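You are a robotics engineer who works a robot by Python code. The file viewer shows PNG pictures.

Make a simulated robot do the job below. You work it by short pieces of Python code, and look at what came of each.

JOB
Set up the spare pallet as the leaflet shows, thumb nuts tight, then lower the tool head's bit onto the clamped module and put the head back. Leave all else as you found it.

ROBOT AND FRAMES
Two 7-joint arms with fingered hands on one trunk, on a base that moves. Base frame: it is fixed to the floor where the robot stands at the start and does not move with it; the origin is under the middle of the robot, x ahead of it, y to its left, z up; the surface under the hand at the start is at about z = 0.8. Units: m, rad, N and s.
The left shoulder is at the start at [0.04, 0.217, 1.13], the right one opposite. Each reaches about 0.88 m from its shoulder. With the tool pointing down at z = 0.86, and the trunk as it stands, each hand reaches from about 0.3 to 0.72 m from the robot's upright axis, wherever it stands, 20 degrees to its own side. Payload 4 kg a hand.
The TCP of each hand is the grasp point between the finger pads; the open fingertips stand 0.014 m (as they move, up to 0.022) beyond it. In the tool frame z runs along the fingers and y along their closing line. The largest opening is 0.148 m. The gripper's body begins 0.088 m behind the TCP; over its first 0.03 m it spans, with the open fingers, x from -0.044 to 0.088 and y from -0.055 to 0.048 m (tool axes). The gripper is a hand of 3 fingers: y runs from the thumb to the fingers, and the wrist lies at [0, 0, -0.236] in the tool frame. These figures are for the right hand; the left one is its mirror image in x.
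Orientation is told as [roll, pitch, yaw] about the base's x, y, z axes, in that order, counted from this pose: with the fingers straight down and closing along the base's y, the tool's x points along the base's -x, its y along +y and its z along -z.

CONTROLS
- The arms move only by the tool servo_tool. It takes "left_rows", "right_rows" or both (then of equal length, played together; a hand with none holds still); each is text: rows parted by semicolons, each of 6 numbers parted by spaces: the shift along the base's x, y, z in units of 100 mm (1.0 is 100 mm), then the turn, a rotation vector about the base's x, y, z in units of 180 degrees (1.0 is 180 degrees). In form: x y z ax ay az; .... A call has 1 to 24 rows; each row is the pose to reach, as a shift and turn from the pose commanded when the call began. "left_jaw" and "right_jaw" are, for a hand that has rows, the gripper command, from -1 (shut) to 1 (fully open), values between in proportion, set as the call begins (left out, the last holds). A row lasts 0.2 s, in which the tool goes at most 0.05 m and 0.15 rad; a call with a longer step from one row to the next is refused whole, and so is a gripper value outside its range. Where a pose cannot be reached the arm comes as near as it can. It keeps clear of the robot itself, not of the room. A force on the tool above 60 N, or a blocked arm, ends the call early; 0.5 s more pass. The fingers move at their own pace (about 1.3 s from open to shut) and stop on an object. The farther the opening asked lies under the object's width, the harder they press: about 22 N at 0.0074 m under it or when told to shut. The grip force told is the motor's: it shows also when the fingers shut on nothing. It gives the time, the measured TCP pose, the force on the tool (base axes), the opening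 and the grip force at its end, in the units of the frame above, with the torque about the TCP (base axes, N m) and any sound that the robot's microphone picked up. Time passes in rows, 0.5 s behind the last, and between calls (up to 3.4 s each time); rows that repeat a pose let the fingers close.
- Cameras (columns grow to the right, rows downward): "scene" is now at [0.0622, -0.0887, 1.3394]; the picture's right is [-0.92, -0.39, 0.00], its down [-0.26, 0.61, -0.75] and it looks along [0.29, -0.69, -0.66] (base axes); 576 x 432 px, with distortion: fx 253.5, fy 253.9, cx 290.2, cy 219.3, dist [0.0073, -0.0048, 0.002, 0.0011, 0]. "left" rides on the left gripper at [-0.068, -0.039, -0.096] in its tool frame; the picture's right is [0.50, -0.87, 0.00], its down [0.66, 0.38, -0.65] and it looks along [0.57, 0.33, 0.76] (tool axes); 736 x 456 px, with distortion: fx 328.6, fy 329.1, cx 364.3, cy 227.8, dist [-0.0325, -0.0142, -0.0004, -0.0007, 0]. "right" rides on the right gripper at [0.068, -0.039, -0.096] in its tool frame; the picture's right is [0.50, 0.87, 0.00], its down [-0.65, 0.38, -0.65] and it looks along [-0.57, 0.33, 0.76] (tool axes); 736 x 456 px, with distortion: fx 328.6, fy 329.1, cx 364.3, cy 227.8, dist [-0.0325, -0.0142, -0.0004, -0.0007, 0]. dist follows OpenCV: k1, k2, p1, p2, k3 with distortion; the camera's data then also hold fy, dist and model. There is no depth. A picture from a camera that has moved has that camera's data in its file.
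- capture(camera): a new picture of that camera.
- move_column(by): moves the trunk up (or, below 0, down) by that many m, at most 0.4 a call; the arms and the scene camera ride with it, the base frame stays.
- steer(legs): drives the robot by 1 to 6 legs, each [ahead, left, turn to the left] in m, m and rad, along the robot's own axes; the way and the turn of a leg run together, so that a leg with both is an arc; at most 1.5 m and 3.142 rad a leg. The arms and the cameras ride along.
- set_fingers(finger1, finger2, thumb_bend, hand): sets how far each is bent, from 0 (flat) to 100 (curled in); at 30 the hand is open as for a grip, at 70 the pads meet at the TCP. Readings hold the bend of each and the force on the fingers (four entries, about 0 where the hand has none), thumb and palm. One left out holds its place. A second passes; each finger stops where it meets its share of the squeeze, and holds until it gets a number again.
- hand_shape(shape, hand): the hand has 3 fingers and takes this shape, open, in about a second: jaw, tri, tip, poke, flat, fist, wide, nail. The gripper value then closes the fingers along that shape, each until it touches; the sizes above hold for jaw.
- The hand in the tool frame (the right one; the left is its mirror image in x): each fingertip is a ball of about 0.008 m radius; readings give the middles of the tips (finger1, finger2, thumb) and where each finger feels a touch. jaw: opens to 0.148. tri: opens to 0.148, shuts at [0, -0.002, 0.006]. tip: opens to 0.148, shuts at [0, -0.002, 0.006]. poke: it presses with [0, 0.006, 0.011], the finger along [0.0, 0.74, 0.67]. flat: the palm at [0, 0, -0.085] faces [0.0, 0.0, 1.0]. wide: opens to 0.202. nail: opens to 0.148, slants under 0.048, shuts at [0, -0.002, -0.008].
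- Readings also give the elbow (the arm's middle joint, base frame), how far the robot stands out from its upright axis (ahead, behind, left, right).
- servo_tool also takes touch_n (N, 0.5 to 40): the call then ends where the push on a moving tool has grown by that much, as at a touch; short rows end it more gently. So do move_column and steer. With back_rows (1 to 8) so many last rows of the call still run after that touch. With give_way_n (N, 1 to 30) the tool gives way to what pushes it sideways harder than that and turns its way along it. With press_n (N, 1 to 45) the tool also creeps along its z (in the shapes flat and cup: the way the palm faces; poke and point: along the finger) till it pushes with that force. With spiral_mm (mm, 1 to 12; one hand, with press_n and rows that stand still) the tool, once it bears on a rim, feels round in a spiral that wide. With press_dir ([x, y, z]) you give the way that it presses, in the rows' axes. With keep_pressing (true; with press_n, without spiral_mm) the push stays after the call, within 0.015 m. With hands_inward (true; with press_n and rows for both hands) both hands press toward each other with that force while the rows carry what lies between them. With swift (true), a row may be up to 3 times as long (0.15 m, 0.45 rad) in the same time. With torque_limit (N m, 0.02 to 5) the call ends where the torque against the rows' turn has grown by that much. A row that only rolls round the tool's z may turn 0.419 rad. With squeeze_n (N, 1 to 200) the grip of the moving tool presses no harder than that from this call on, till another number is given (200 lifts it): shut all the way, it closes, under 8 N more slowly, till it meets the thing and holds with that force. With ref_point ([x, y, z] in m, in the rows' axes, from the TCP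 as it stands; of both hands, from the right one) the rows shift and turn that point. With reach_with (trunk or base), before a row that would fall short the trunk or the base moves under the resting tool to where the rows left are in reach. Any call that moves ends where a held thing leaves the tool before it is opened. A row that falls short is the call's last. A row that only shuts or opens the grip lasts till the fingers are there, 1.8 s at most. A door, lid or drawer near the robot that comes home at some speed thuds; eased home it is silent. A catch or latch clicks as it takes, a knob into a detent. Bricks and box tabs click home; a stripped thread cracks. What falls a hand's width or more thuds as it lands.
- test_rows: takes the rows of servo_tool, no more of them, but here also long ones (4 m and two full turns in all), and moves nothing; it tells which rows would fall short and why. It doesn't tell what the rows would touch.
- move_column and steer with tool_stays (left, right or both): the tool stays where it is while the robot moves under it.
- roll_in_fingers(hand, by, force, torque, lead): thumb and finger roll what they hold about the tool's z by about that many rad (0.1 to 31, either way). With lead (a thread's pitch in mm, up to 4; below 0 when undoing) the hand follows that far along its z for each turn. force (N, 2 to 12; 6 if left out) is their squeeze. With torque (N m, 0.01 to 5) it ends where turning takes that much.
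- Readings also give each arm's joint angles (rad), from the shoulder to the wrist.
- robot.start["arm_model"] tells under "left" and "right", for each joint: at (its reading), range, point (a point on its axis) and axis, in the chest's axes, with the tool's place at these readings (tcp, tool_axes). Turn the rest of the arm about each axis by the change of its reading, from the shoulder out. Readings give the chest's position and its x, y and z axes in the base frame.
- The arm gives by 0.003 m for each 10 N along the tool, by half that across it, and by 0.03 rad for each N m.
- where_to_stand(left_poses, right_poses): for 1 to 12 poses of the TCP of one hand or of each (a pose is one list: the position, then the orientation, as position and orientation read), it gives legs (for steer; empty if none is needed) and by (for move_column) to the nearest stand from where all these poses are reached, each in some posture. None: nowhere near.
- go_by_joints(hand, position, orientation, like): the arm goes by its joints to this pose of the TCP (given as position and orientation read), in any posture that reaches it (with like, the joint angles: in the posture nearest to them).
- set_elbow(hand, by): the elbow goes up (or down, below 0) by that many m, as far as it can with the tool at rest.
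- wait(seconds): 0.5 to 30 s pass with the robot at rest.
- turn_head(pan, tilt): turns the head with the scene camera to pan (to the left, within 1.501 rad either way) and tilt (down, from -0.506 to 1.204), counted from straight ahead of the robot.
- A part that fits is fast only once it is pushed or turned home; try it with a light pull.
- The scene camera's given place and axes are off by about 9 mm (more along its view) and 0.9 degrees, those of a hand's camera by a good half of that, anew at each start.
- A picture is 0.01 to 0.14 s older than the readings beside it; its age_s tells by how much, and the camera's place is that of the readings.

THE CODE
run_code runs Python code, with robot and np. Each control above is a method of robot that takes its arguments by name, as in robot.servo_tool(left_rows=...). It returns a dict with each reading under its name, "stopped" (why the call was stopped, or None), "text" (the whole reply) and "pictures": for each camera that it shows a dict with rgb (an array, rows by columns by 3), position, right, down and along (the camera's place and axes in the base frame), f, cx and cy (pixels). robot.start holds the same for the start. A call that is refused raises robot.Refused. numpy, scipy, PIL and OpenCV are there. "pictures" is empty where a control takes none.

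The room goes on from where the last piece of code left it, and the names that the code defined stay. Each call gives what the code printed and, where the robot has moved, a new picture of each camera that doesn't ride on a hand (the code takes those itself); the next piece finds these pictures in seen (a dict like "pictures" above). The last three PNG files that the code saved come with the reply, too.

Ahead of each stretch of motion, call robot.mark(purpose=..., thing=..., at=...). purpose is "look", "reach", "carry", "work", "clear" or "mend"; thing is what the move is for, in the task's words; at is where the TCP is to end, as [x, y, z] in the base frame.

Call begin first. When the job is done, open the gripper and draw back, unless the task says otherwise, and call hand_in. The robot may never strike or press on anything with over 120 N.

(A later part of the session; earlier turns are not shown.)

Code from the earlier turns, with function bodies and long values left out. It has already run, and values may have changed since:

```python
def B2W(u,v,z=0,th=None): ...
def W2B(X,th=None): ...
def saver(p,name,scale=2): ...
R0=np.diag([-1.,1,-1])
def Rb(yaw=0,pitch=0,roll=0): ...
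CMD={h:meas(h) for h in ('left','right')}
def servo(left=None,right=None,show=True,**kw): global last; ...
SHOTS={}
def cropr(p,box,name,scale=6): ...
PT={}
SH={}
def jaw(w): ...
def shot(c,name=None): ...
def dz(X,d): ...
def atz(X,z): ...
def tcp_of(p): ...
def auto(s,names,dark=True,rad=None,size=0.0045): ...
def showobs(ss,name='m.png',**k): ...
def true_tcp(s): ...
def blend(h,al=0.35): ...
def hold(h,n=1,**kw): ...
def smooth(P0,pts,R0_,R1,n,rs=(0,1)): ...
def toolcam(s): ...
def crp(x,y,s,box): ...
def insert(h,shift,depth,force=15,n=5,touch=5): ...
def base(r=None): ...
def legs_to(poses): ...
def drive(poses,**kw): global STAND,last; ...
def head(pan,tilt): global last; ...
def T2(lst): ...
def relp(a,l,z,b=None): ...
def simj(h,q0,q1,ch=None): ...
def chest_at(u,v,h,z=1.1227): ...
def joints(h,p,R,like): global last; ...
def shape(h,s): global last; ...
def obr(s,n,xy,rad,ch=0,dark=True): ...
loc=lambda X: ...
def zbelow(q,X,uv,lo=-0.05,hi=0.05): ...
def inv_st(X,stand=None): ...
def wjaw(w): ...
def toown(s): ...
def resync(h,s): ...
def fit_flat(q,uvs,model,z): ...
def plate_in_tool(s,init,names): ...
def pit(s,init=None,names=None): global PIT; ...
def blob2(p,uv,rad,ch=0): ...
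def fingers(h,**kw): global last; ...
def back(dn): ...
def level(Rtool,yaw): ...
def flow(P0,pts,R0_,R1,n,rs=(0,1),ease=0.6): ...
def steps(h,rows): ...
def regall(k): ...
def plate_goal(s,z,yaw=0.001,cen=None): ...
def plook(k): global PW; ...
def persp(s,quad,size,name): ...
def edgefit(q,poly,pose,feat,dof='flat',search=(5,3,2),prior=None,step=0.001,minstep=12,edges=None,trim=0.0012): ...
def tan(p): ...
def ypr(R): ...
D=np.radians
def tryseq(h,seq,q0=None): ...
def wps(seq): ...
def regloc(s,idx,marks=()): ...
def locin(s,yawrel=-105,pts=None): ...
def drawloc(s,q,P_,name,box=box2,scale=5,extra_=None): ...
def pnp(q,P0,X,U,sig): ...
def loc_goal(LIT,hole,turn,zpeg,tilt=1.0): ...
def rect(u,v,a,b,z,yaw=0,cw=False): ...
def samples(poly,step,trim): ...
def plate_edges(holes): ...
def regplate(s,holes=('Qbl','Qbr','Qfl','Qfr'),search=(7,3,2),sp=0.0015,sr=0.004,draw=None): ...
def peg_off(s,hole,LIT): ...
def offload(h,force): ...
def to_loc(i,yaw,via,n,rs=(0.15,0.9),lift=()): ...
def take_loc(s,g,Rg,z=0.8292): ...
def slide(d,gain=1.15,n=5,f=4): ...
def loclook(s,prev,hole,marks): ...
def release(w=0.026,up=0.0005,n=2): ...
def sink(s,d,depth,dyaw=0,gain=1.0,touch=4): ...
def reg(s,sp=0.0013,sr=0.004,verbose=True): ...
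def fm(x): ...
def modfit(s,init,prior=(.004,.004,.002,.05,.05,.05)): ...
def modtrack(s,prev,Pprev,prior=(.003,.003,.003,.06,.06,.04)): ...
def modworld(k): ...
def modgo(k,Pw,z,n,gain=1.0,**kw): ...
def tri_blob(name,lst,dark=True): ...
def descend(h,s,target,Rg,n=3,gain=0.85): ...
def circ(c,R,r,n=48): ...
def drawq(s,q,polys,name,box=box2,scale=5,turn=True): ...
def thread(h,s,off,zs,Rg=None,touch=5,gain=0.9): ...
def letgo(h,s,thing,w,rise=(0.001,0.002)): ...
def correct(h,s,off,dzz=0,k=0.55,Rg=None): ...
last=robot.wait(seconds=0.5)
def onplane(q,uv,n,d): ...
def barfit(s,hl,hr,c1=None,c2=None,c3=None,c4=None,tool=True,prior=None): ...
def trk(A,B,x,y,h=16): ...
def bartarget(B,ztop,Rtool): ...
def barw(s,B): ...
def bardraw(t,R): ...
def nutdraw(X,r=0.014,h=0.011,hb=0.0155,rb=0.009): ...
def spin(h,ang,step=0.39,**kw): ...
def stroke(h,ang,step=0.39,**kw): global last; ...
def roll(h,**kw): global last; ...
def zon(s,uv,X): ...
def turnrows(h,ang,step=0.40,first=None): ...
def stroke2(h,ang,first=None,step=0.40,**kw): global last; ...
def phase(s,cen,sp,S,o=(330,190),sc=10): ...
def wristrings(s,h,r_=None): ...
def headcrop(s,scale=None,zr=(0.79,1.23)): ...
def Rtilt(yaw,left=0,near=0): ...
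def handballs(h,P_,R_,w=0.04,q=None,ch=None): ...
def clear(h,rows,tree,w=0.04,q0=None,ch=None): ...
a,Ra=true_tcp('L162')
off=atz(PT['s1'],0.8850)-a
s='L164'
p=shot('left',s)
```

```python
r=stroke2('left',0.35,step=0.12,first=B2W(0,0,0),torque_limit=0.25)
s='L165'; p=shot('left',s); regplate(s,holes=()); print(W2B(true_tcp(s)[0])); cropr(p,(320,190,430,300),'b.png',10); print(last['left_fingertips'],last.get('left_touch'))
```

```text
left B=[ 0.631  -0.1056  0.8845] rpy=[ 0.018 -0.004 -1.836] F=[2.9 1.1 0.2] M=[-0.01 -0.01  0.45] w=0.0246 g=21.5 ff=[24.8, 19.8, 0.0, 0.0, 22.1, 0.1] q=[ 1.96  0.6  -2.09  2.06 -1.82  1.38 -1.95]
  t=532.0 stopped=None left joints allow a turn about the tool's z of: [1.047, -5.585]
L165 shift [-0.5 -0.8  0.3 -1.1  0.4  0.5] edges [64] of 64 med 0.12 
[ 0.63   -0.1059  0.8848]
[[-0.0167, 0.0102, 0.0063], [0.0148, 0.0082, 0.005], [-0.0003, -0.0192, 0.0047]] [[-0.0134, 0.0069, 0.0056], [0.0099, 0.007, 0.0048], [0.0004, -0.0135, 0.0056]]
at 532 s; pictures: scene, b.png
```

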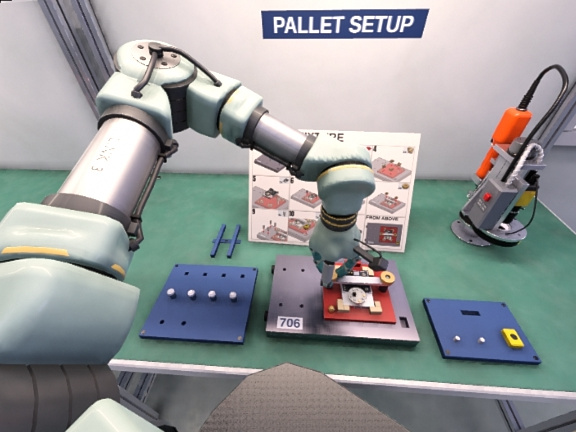

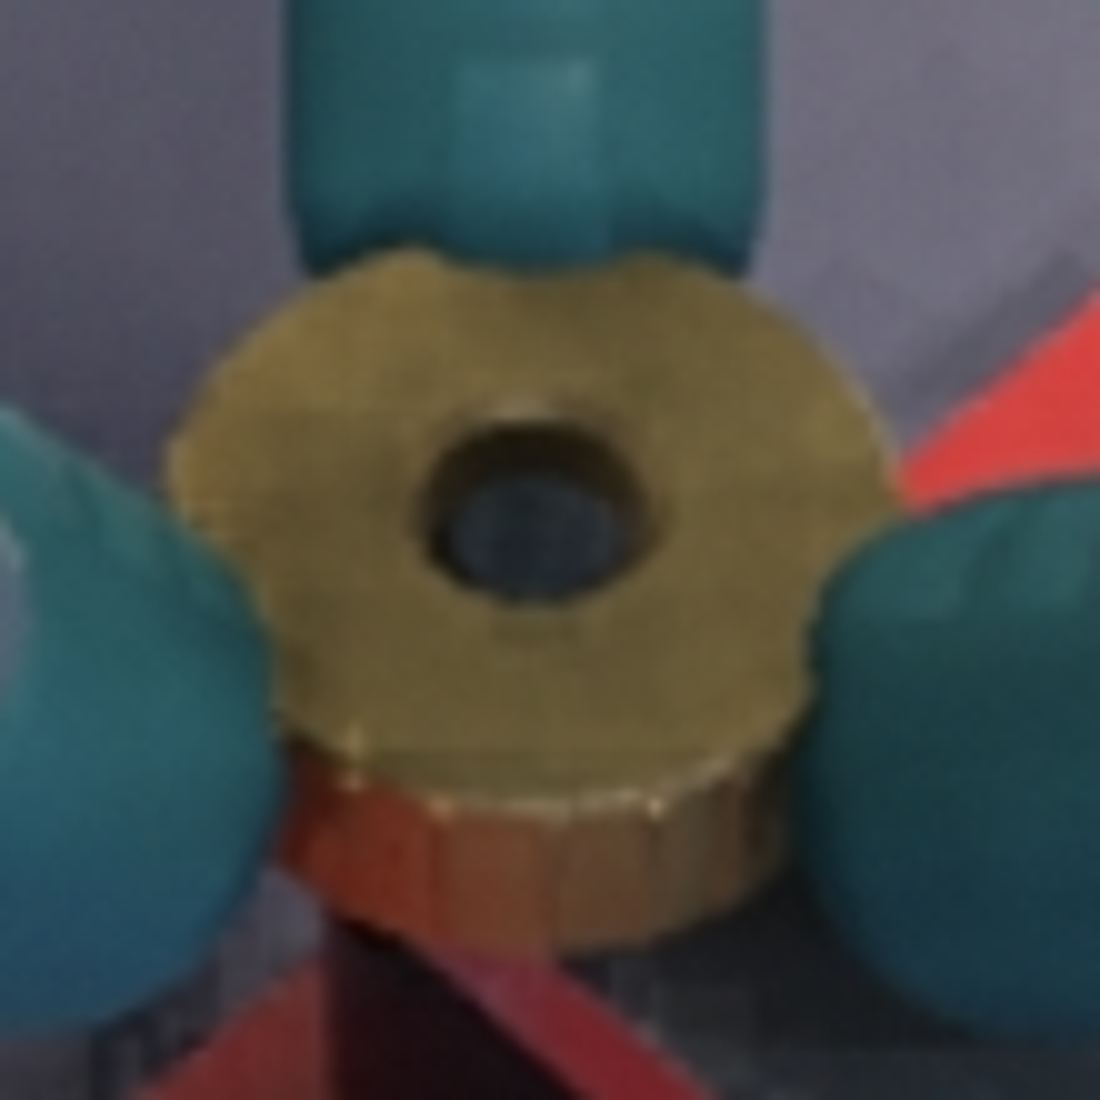

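```python
phase('L165',(533,503),[(353,778),(443,806),(555,815),(657,805)],'s1',o=(320,190))
r=stroke2('left',0.48,step=0.12,first=B2W(0.0004,0.0002,0),torque_limit=0.25)
s='L166'; p=shot('left',s); regplate(s,holes=()); print(W2B(true_tcp(s)[0])); cropr(p,(320,190,430,300),'b.png',10); print(last['left_fingertips'],last.get('left_touch'))
```

```text
L165 (np.float64(0.8826836914969187), np.float64(0.0005070753556760912)) [np.float64(196.5), np.float64(210.9), np.float64(227.8), np.float64(243.1)] [1.5 0.9 2.8 3.1] [ 0.63   -0.1059  0.8848]
left B=[ 0.6291 -0.099   0.8831] rpy=[ 0.012  0.008 -2.32 ] F=[ 0.2 15.1  0.6] M=[ 0.03  0.01 -0.06] w=0.0226 g=22.0 ff=[21.9, 17.3, 0.0, 0.0, 21.3, 0.0] q=[ 1.98  0.59 -2.13  2.06 -1.8   1.35 -2.44]
  t=533.6 stopped=None left joints allow a turn about the tool's z of: [0.524, -6.109]
L166 shift [-0.1  0.3  0.   0.3  2.1  2.4] edges [62] of 62 med 0.16 
[ 0.6286 -0.0993  0.8837]
[[-0.0101, -0.0133, -0.0044], [0.0128, 0.0093, 0.0039], [0.0001, -0.0135, 0.001]] [[-0.0067, -0.0099, 0.0016], [0.0076, 0.0088, 0.0042], [-0.0034, -0.0104, 0.0027]]
at 534 s; pictures: scene, b.png
```

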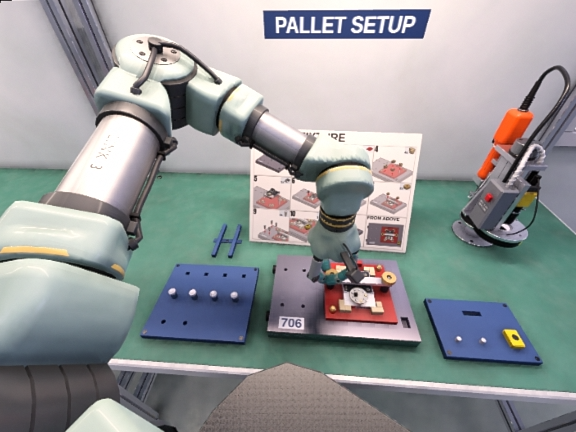

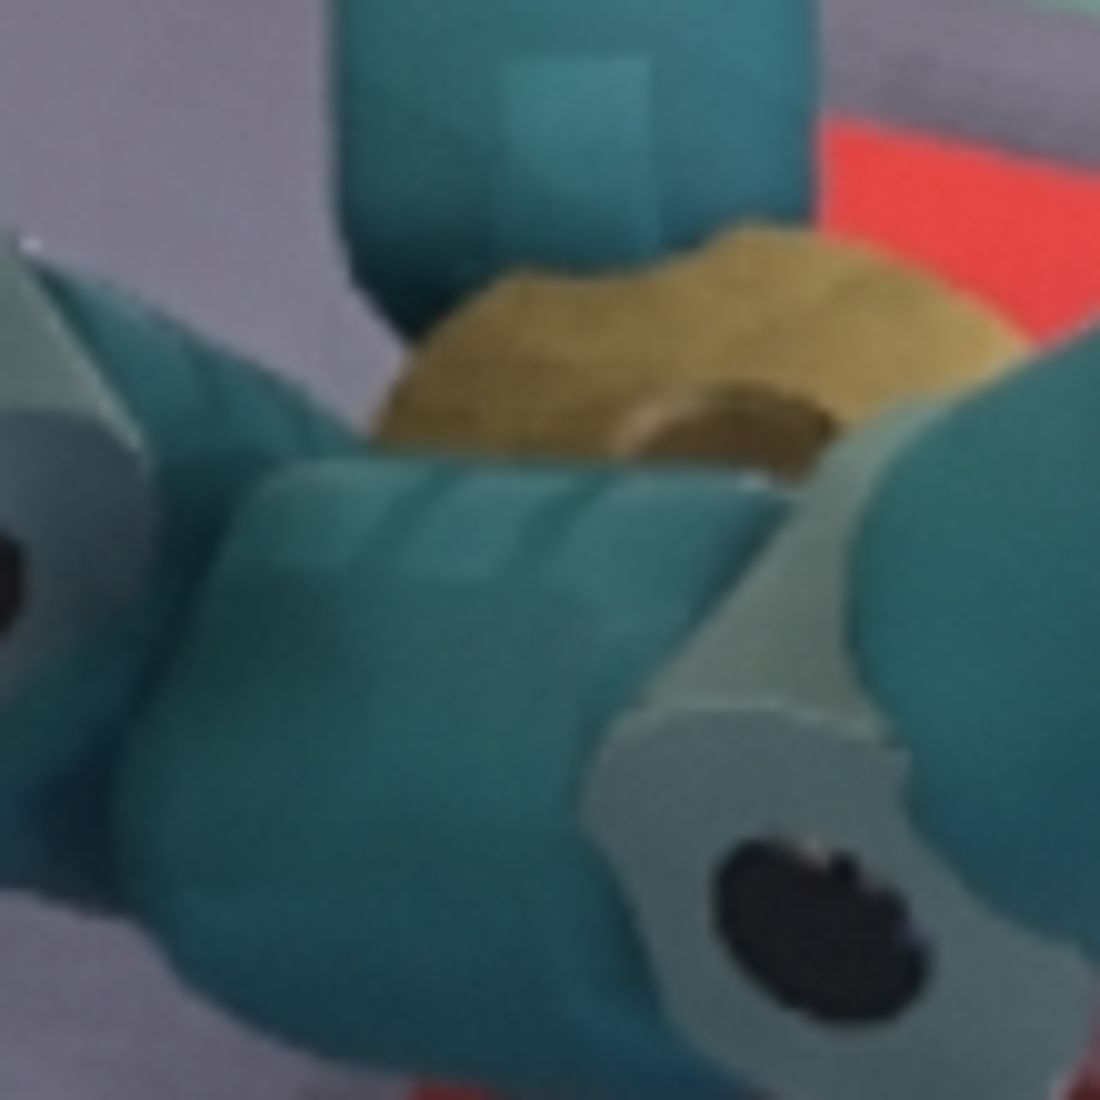

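```python
r=stroke2('left',-0.05,left_jaw=jaw(0.038))
s='L167'; p=shot('left',s); regplate(s,holes=()); print(W2B(true_tcp(s)[0])); saver(p,'a.png',2); cropr(p,(320,190,430,300),'b.png',10); print(last['left_fingertips'],last.get('left_touch'))
```

```text
left B=[ 0.6296 -0.1076  0.8831] rpy=[ 0.018  0.01  -2.281] F=[0.4 0.8 0.2] M=[ 0.04 -0.01  0.  ] w=0.0387 g=0.1 ff=[0.0, 0.0, 0.0, 0.1, 0.0, 0.0] q=[ 1.98  0.58 -2.12  2.06 -1.81  1.35 -2.38]
  t=537.3 stopped=None left joints allow a turn about the tool's z of: [0.524, -6.109]
L167 shift [-0.1 -0.1  0.1  0.7  0.4  1.7] edges [57] of 59 med 0.16 
[ 0.6279 -0.1066  0.8847]
[[-0.0243, 0.0131, 0.006], [0.0234, 0.0141, 0.0052], [0.0006, -0.0256, 0.0052]] None
at 537 s; pictures: scene, a.png, b.png
```

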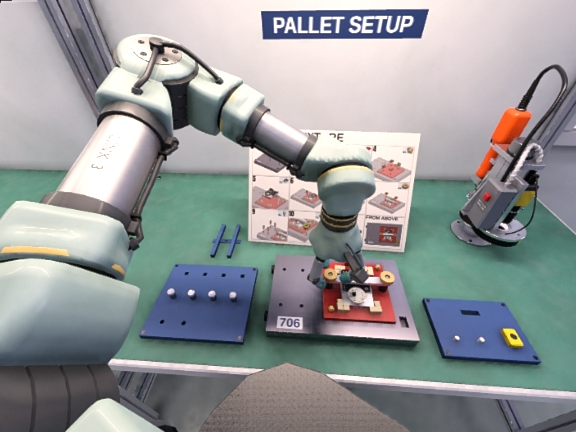

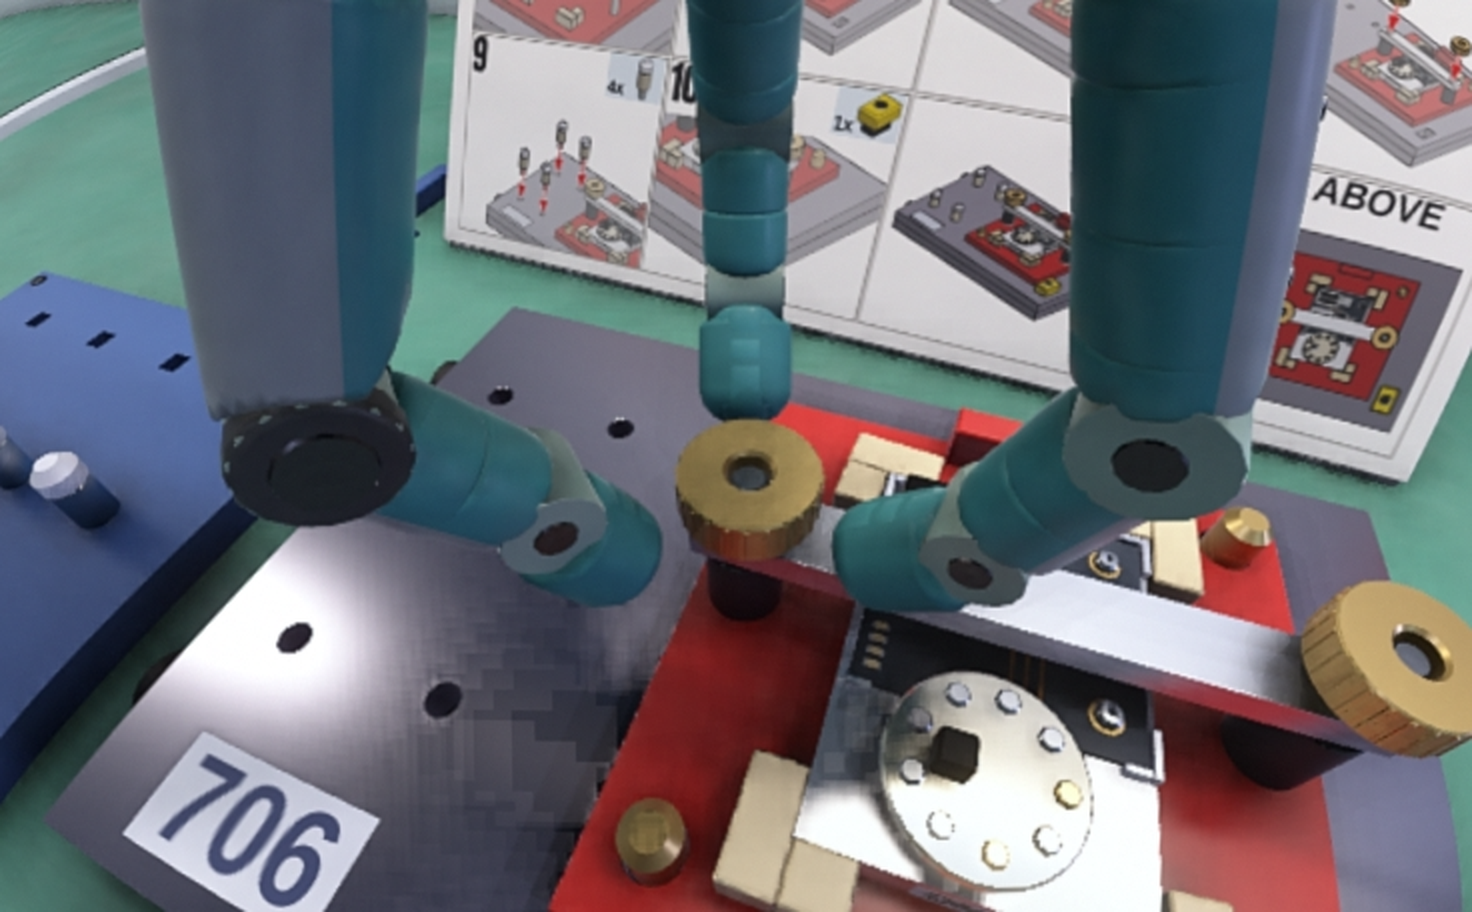

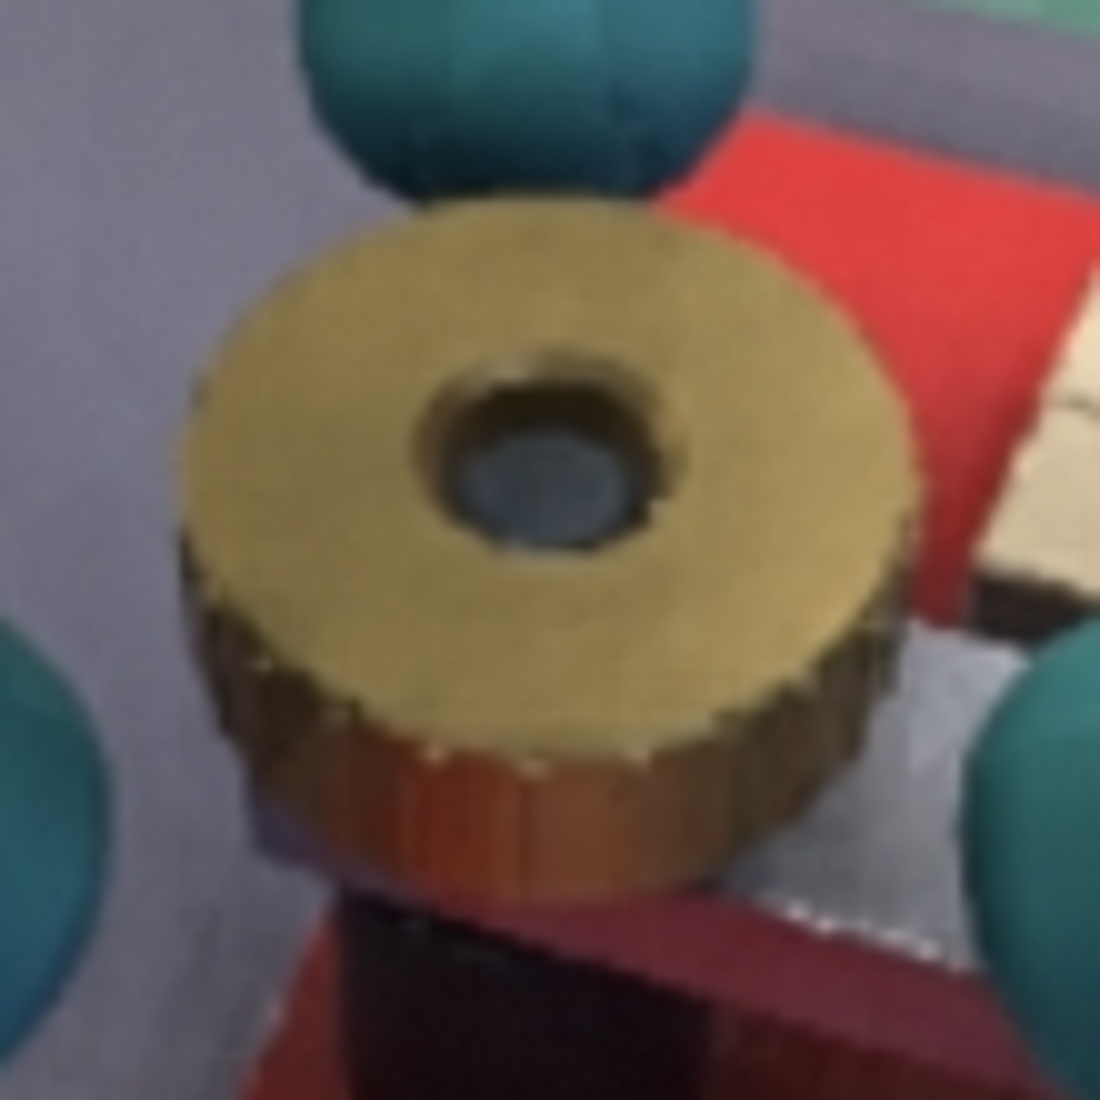

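```python
phase('L167',(548,452),[(262,662),(340,715),(435,757),(535,765),(640,760),(803,685)],'s1',o=(320,190))
resync('left','L167'); c,Rr=CMD['left']
R2=Rb(D(-30)); tgt=atz(PT['s2'],0.903)
robot.mark(purpose='reach',thing='thumb nut',at=list(map(float,atz(tgt,0.885))))
rows=flow(c,[dz(c,0.018),B2W(0.6286,-0.135,0.912),B2W(0.6286,-0.20,0.910),tgt],Rr,R2,14,rs=(0,1),ease=0.4)
print(steps('left',rows))
r=servo(left=rows+[rows[-1]],left_jaw=jaw(0.040))
s='L168'; p=shot('left',s); regplate(s,holes=()); print(W2B(true_tcp(s)[0]),ypr(true_tcp(s)[1]@R0)); saver(p,'a.png',2)
```

```text
L167 (np.float64(0.8828542738228858), np.float64(0.00019391288084642688)) [np.float64(151.5), np.float64(166.8), np.float64(182.6), np.float64(197.1), np.float64(212.5), np.float64(241.0)] [1.5 1.8 2.6 2.1 2.5 1. ] [ 0.6279 -0.1066  0.8847]
(np.float64(0.013660769536995895), np.float64(0.13767024958078605))
left B=[ 0.6307 -0.2237  0.9031] rpy=[ 0.003  0.004 -0.523] F=[-0.5 -0.2 -0.1] M=[0.01 0.01 0.01] w=0.0417 g=0.1 ff=[0.1, 0.0, 0.0, 0.1, 0.1, 0.1] q=[ 1.87  0.32 -1.93  1.7  -1.76  1.52 -0.76]
  t=540.8 stopped=None left joints allow a turn about the tool's z of: [2.094, -4.363]
L168 shift [ 0.1 -1.5  0.7 -2.8 -0.2 -1.3] edges [99] of 99 med 0.13 
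[ 0.63   -0.2243  0.9033] [-0.0031 -0.0009 -0.5227]
at 541 s; pictures: scene, a.png
```

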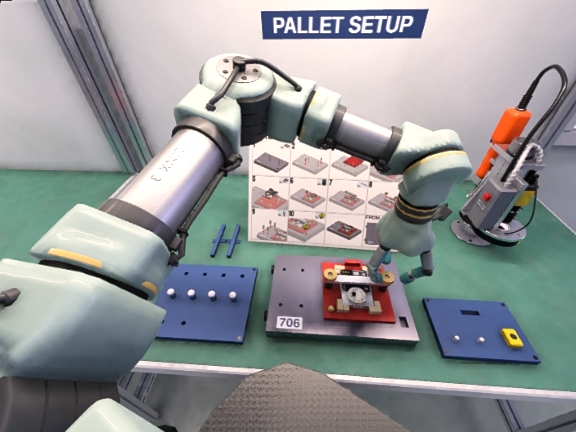

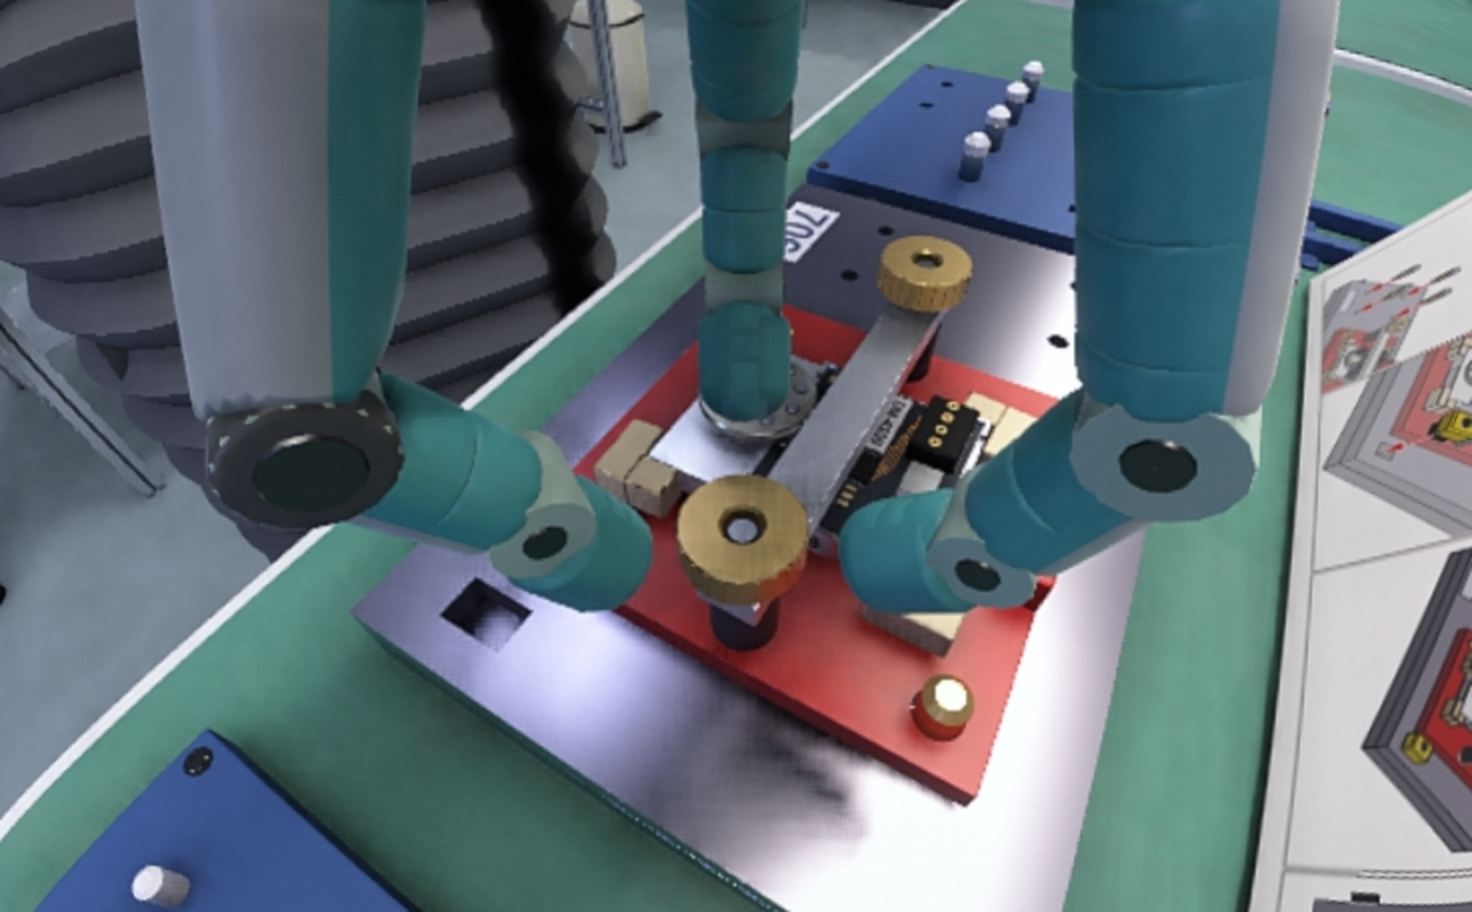

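```python
a,Ra=toown('L168'); off=a-PT['s2']
p1,Rg=correct('left','L168',off,k=0.3,Rg=R2)
r=servo(left=[(atz(p1,z),R2) for z in (0.897,0.890,0.886,0.8845)],show=False)
s='L169'; p=shot('left',s); SH[s]=SH['L168'].copy(); regplate(s,holes=()); a=true_tcp(s)[0]; print(W2B(a))
off=atz(PT['s2'],0.8848)-a; print(W2B(off))
robot.mark(purpose='work',thing='thumb nut',at=list(map(float,atz(PT['s2'],0.885))))
r=stroke2('left',0.72,step=0.12,first=0.7*off,left_jaw=-1,squeeze_n=22,torque_limit=0.46)
s='L170'; p=shot('left',s); regplate(s,holes=()); print(W2B(true_tcp(s)[0])); cropr(SHOTS['L169'],(320,190,430,300),'a.png',10); cropr(p,(320,190,430,300),'b.png',10); print(last['left_fingertips'],last.get('left_touch'))
```

```text
lag [-1.3  1.3 -0. ]
L169 shift [-0.6  0.2  0.7 -2.3  1.2 -2.1] edges [97] of 98 med 0.16 
[ 0.6292 -0.224   0.8844]
[-0.0005  0.001   0.0004]
left B=[ 0.6295 -0.2199  0.8821] rpy=[-0.002  0.012 -1.237] F=[-2.   3.3  0.2] M=[-0.07 -0.03  0.22] w=0.0228 g=22.1 ff=[26.2, 18.6, 0.1, 0.1, 20.1, 0.0] q=[ 1.85  0.31 -1.98  1.71 -1.75  1.46 -1.44]
  t=544.9 stopped=None left joints allow a turn about the tool's z of: [1.571, -5.061]
L170 shift [-1.  -0.5  0.1 -2.2  2.3 -1.4] edges [114] of 114 med 0.19 
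[ 0.6279 -0.2202  0.8823]
[[-0.0124, 0.0152, 0.0048], [0.0143, 0.0016, 0.0031], [0.0005, -0.0186, 0.0054]] [[-0.0105, 0.0132, 0.0055], [0.011, 0.0013, 0.0042], [-0.0017, -0.0141, 0.0052]]
at 545 s; pictures: scene, a.png, b.png
```

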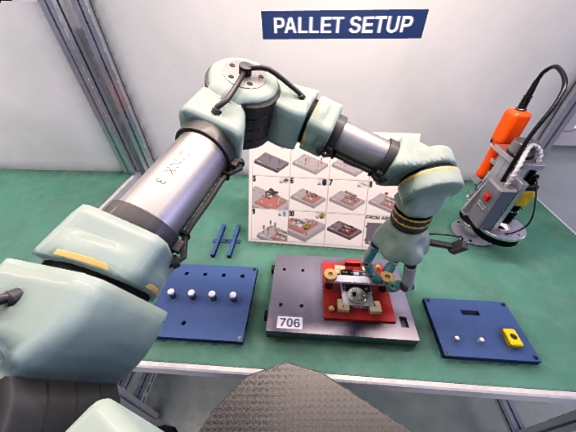

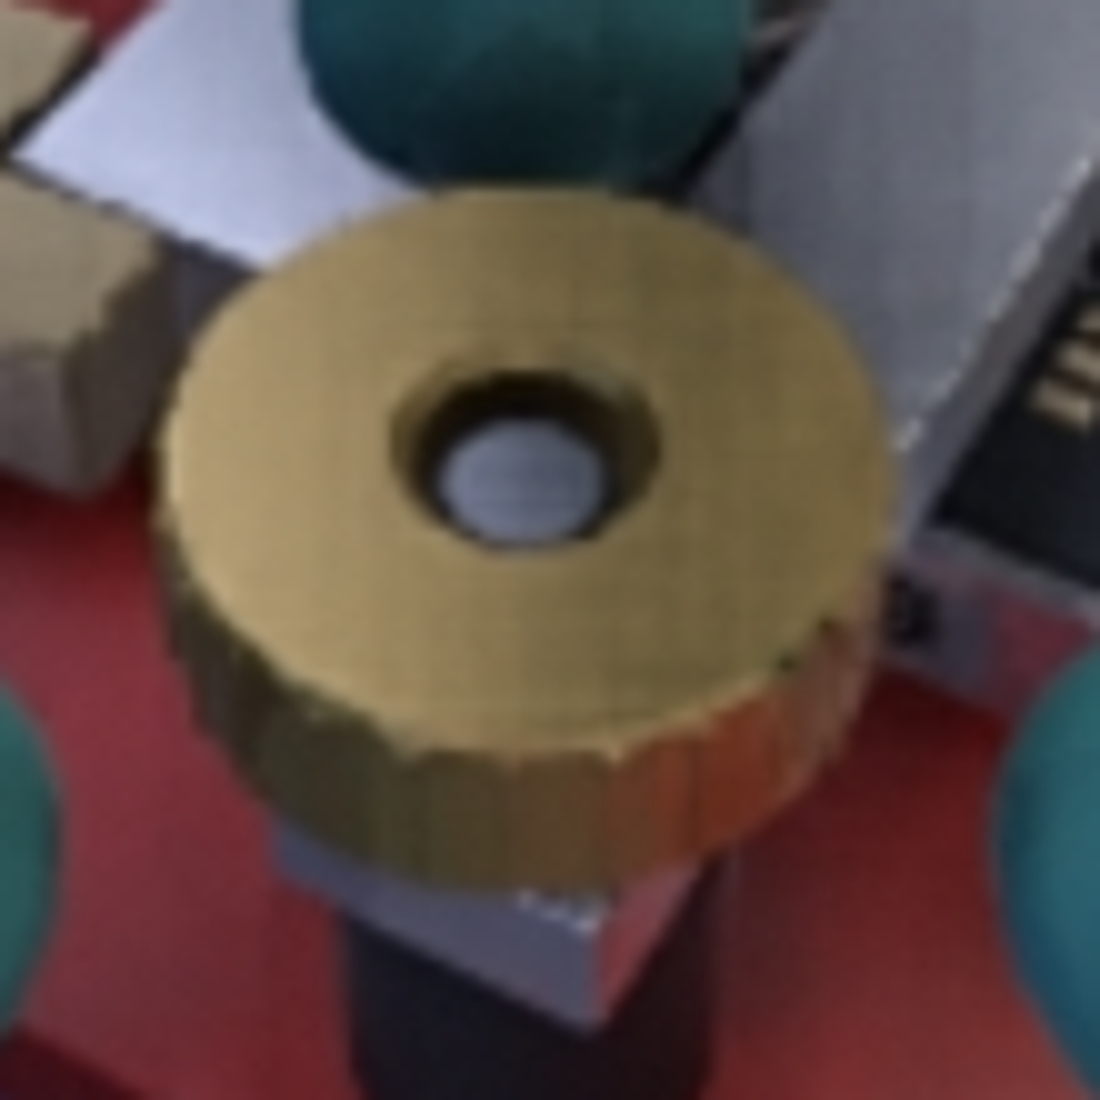

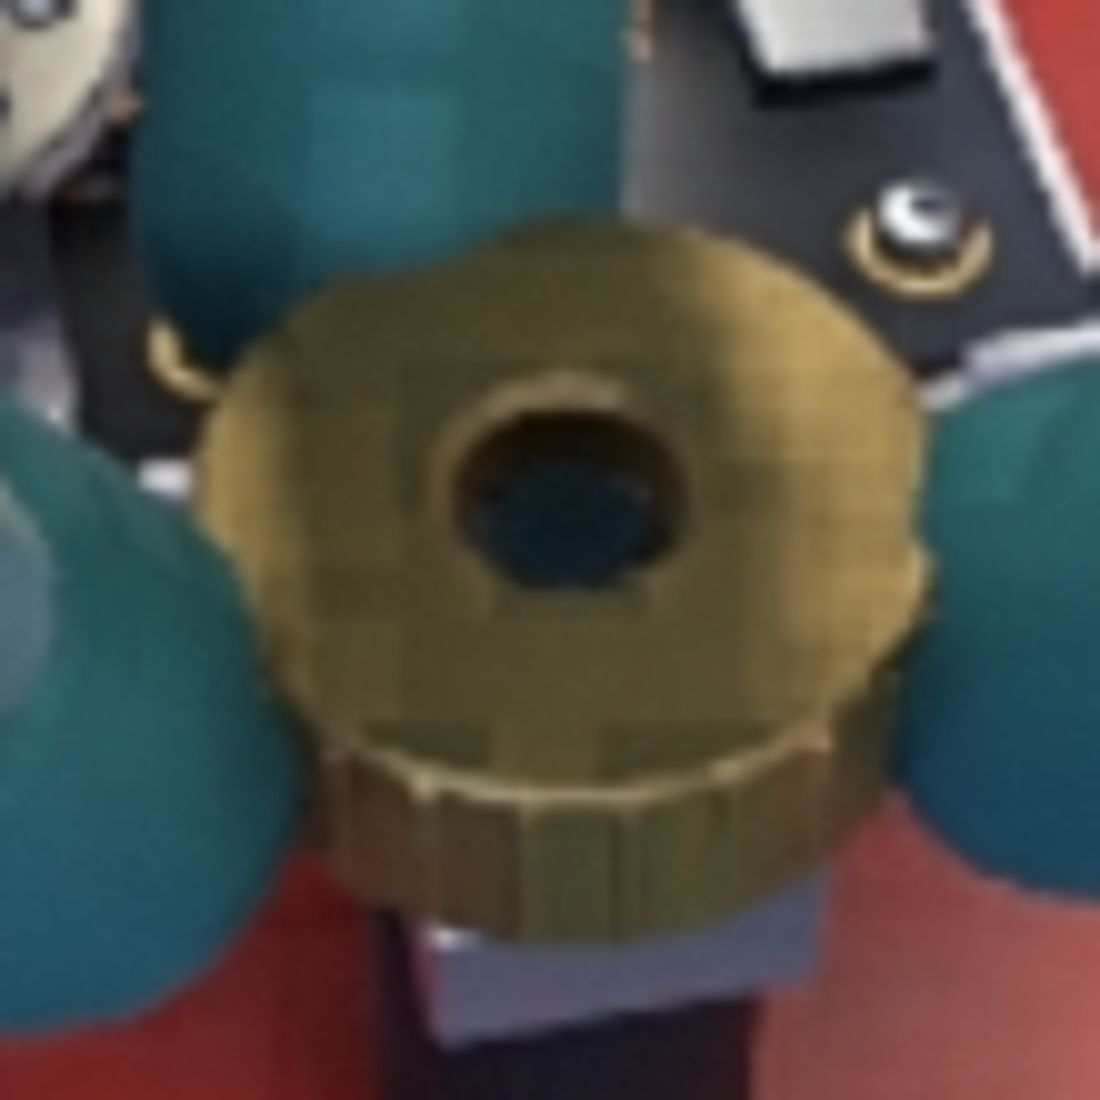

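```python
phase('L169',(525,443),[(315,710),(408,750),(512,762),(612,752),(705,722),(783,680)],'s2',o=(320,190))
phase('L170',(563,478),[(335,752),(422,790),(522,805),(627,800),(730,773),(820,737)],'s2',o=(320,190))
r=stroke2('left',0.26,step=0.13,first=B2W(0,-0.0005,0.0006),torque_limit=0.25)
s='L171'; p=shot('left',s); regplate(s,holes=()); print(W2B(true_tcp(s)[0])); cropr(p,(320,190,430,300),'b.png',10); print(last['left_fingertips'],last.get('left_touch'))
```

```text
L169 (np.float64(0.8822838875261464), np.float64(0.00010602269917088819)) [np.float64(267.2), np.float64(282.6), np.float64(297.8), np.float64(312.5), np.float64(327.3), np.float64(341.4)] [12.2 12.6 12.8 12.5 12.3 11.4] [ 0.6292 -0.224   0.8844]
L170 (np.float64(0.882551239809745), np.float64(8.121465416879365e-05)) [np.float64(224.3), np.float64(238.3), np.float64(252.6), np.float64(267.5), np.float64(283.1), np.float64(297.6)] [14.3 13.3 12.6 12.5 13.1 12.6] [ 0.6279 -0.2202  0.8823]
left B=[ 0.6309 -0.2186  0.8812] rpy=[-0.004  0.008 -1.393] F=[5.1 6.1 2.1] M=[0.03 0.03 0.06] w=0.0222 g=22.2 ff=[30.8, 8.2, 0.0, 0.0, 28.1, 0.0] q=[ 1.86  0.31 -1.99  1.71 -1.74  1.45 -1.6 ]
  t=546.2 stopped=stopped in row 3 (left hand): the torque grew by the amount asked; the commanded pose is now the measured one left joints allow a turn about the tool's z of: [1.396, -5.236] | stopped in row 3 (left hand): the torque grew by the amount asked; the commanded pose is now the measured one
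L171 shift [-0.3  0.1  0.7 -0.1  1.1 -1.3] edges [99] of 99 med 0.16 
[ 0.6304 -0.2181  0.8828]
[[-0.0127, 0.0145, 0.0053], [-0.0056, 0.0164, -0.0029], [-0.001, -0.0202, 0.0062]] [[-0.0106, 0.0109, 0.005], [-0.0058, 0.0138, 0.0024], [-0.0018, -0.0158, 0.0062]]
at 546 s; pictures: scene, b.png
```

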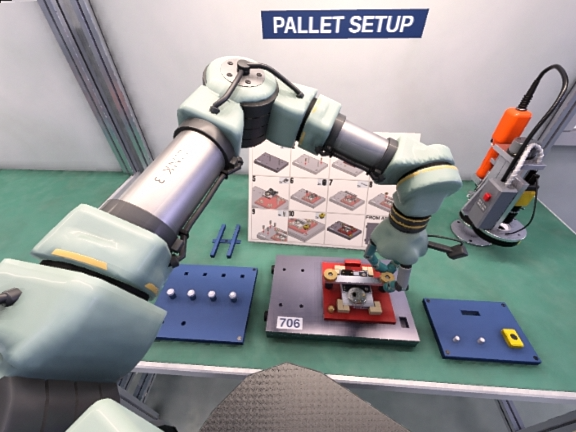

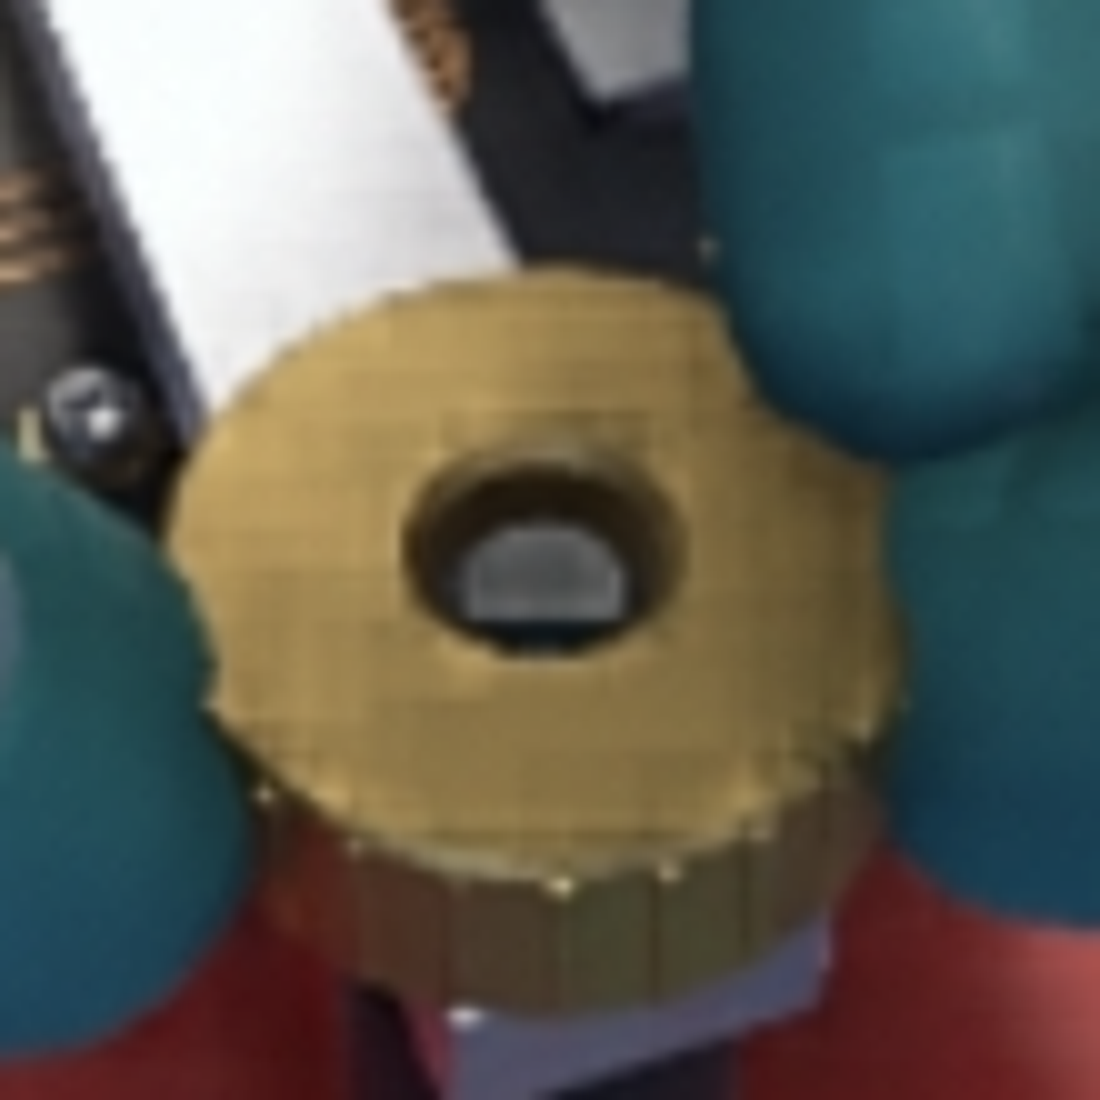

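```python
phase('L171',(545,545),[(265,795),(355,848),(455,880),(562,885),(668,872),(762,835)],'s2',o=(320,190))
a=true_tcp('L171')[0]; off=atz(PT['s2'],0.8850)-a
r=stroke2('left',-0.05,first=0.8*off,left_jaw=jaw(0.038))
s='L172'; p=shot('left',s); regplate(s,holes=()); print(W2B(true_tcp(s)[0])); cropr(p,(320,190,430,300),'b.png',10); print(last['left_fingertips'],last.get('left_touch'))
```

```text
L171 (np.float64(0.8823978996158666), np.float64(0.0006059995850560767)) [np.float64(206.5), np.float64(222.2), np.float64(237.1), np.float64(251.9), np.float64(266.8), np.float64(281.3)] [11.5 12.2 12.1 11.9 11.8 11.3] [ 0.6304 -0.2181  0.8828]
left B=[ 0.6282 -0.2231  0.8851] rpy=[-0.004  0.011 -1.347] F=[-0.2  0.  -0.2] M=[ 0.01 -0.01 -0.01] w=0.0370 g=0.1 ff=[0.0, 0.0, 0.0, 0.1, 0.0, 0.0] q=[ 1.86  0.3  -1.98  1.7  -1.74  1.46 -1.56]
  t=547.9 stopped=None left joints allow a turn about the tool's z of: [1.396, -5.061]
L172 shift [-1.   0.2  0.8 -1.5  1.1 -2.2] edges [96] of 96 med 0.20 
[ 0.6282 -0.224   0.8844]
[[-0.023, 0.014, 0.0066], [0.0243, 0.014, 0.0061], [0.0005, -0.0273, 0.0057]] None
at 548 s; pictures: scene, b.png
```

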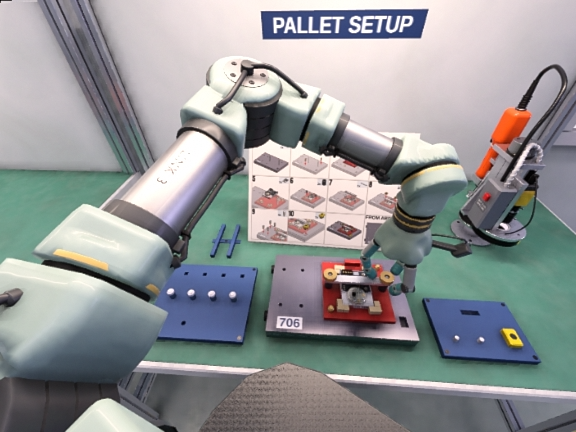

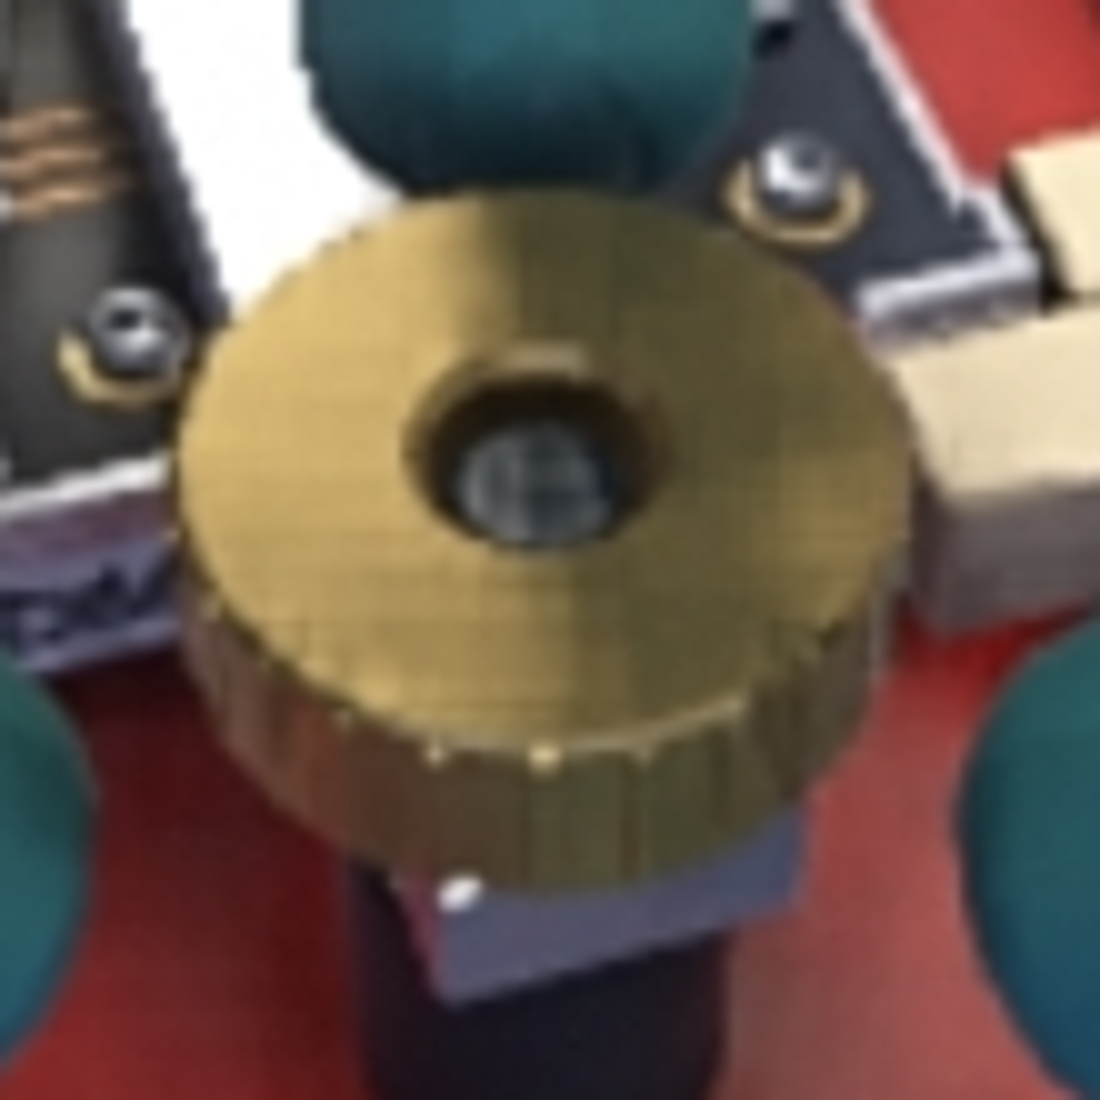

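```python
phase('L172',(540,445),[(342,718),(437,752),(543,757),(645,755),(735,712)],'s2',o=(320,190))
a=true_tcp('L172')[0]; off=atz(PT['s2'],0.8850)-a
r=stroke2('left',1.3,step=0.065,first=0.7*off,left_jaw=-1,squeeze_n=22,torque_limit=0.44)
s='L173'; p=shot('left',s); regplate(s,holes=()); print(W2B(true_tcp(s)[0])); cropr(p,(320,190,430,300),'b.png',10); print(last['left_fingertips'],last.get('left_touch'))
```

```text
L172 (np.float64(0.8822252092972994), np.float64(0.0003538145778588781)) [np.float64(221.8), np.float64(237.1), np.float64(252.6), np.float64(267.4), np.float64(282.7)] [11.8 12.1 12.6 12.4 12.7] [ 0.6282 -0.224   0.8844]
left B=[ 0.6294 -0.2217  0.8846] rpy=[-0.007  0.003 -1.861] F=[2.1 2.4 0.6] M=[ 0.01 -0.01  0.49] w=0.0230 g=21.9 ff=[25.7, 20.5, 0.0, 0.1, 22.6, 0.0] q=[ 1.87  0.3  -2.    1.7  -1.72  1.44 -2.06]
  t=551.9 stopped=stopped in row 10 (left hand): the torque grew by the amount asked; the commanded pose is now the measured one left joints allow a turn about the tool's z of: [0.873, -5.585] | stopped in row 10 (left hand): the torque grew by the amount asked; the commanded pose is now the measured one
L173 shift [-0.6 -0.  -0.  -0.4  1.8 -0.9] edges [107] of 109 med 0.13 
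[ 0.6297 -0.2222  0.8844]
[[-0.0149, 0.0114, 0.0055], [0.0152, 0.0081, 0.0046], [0.0002, -0.0197, 0.0056]] [[-0.012, 0.0082, 0.0057], [0.0111, 0.0063, 0.0051], [0.0001, -0.0142, 0.0053]]
at 552 s; pictures: scene, b.png
```

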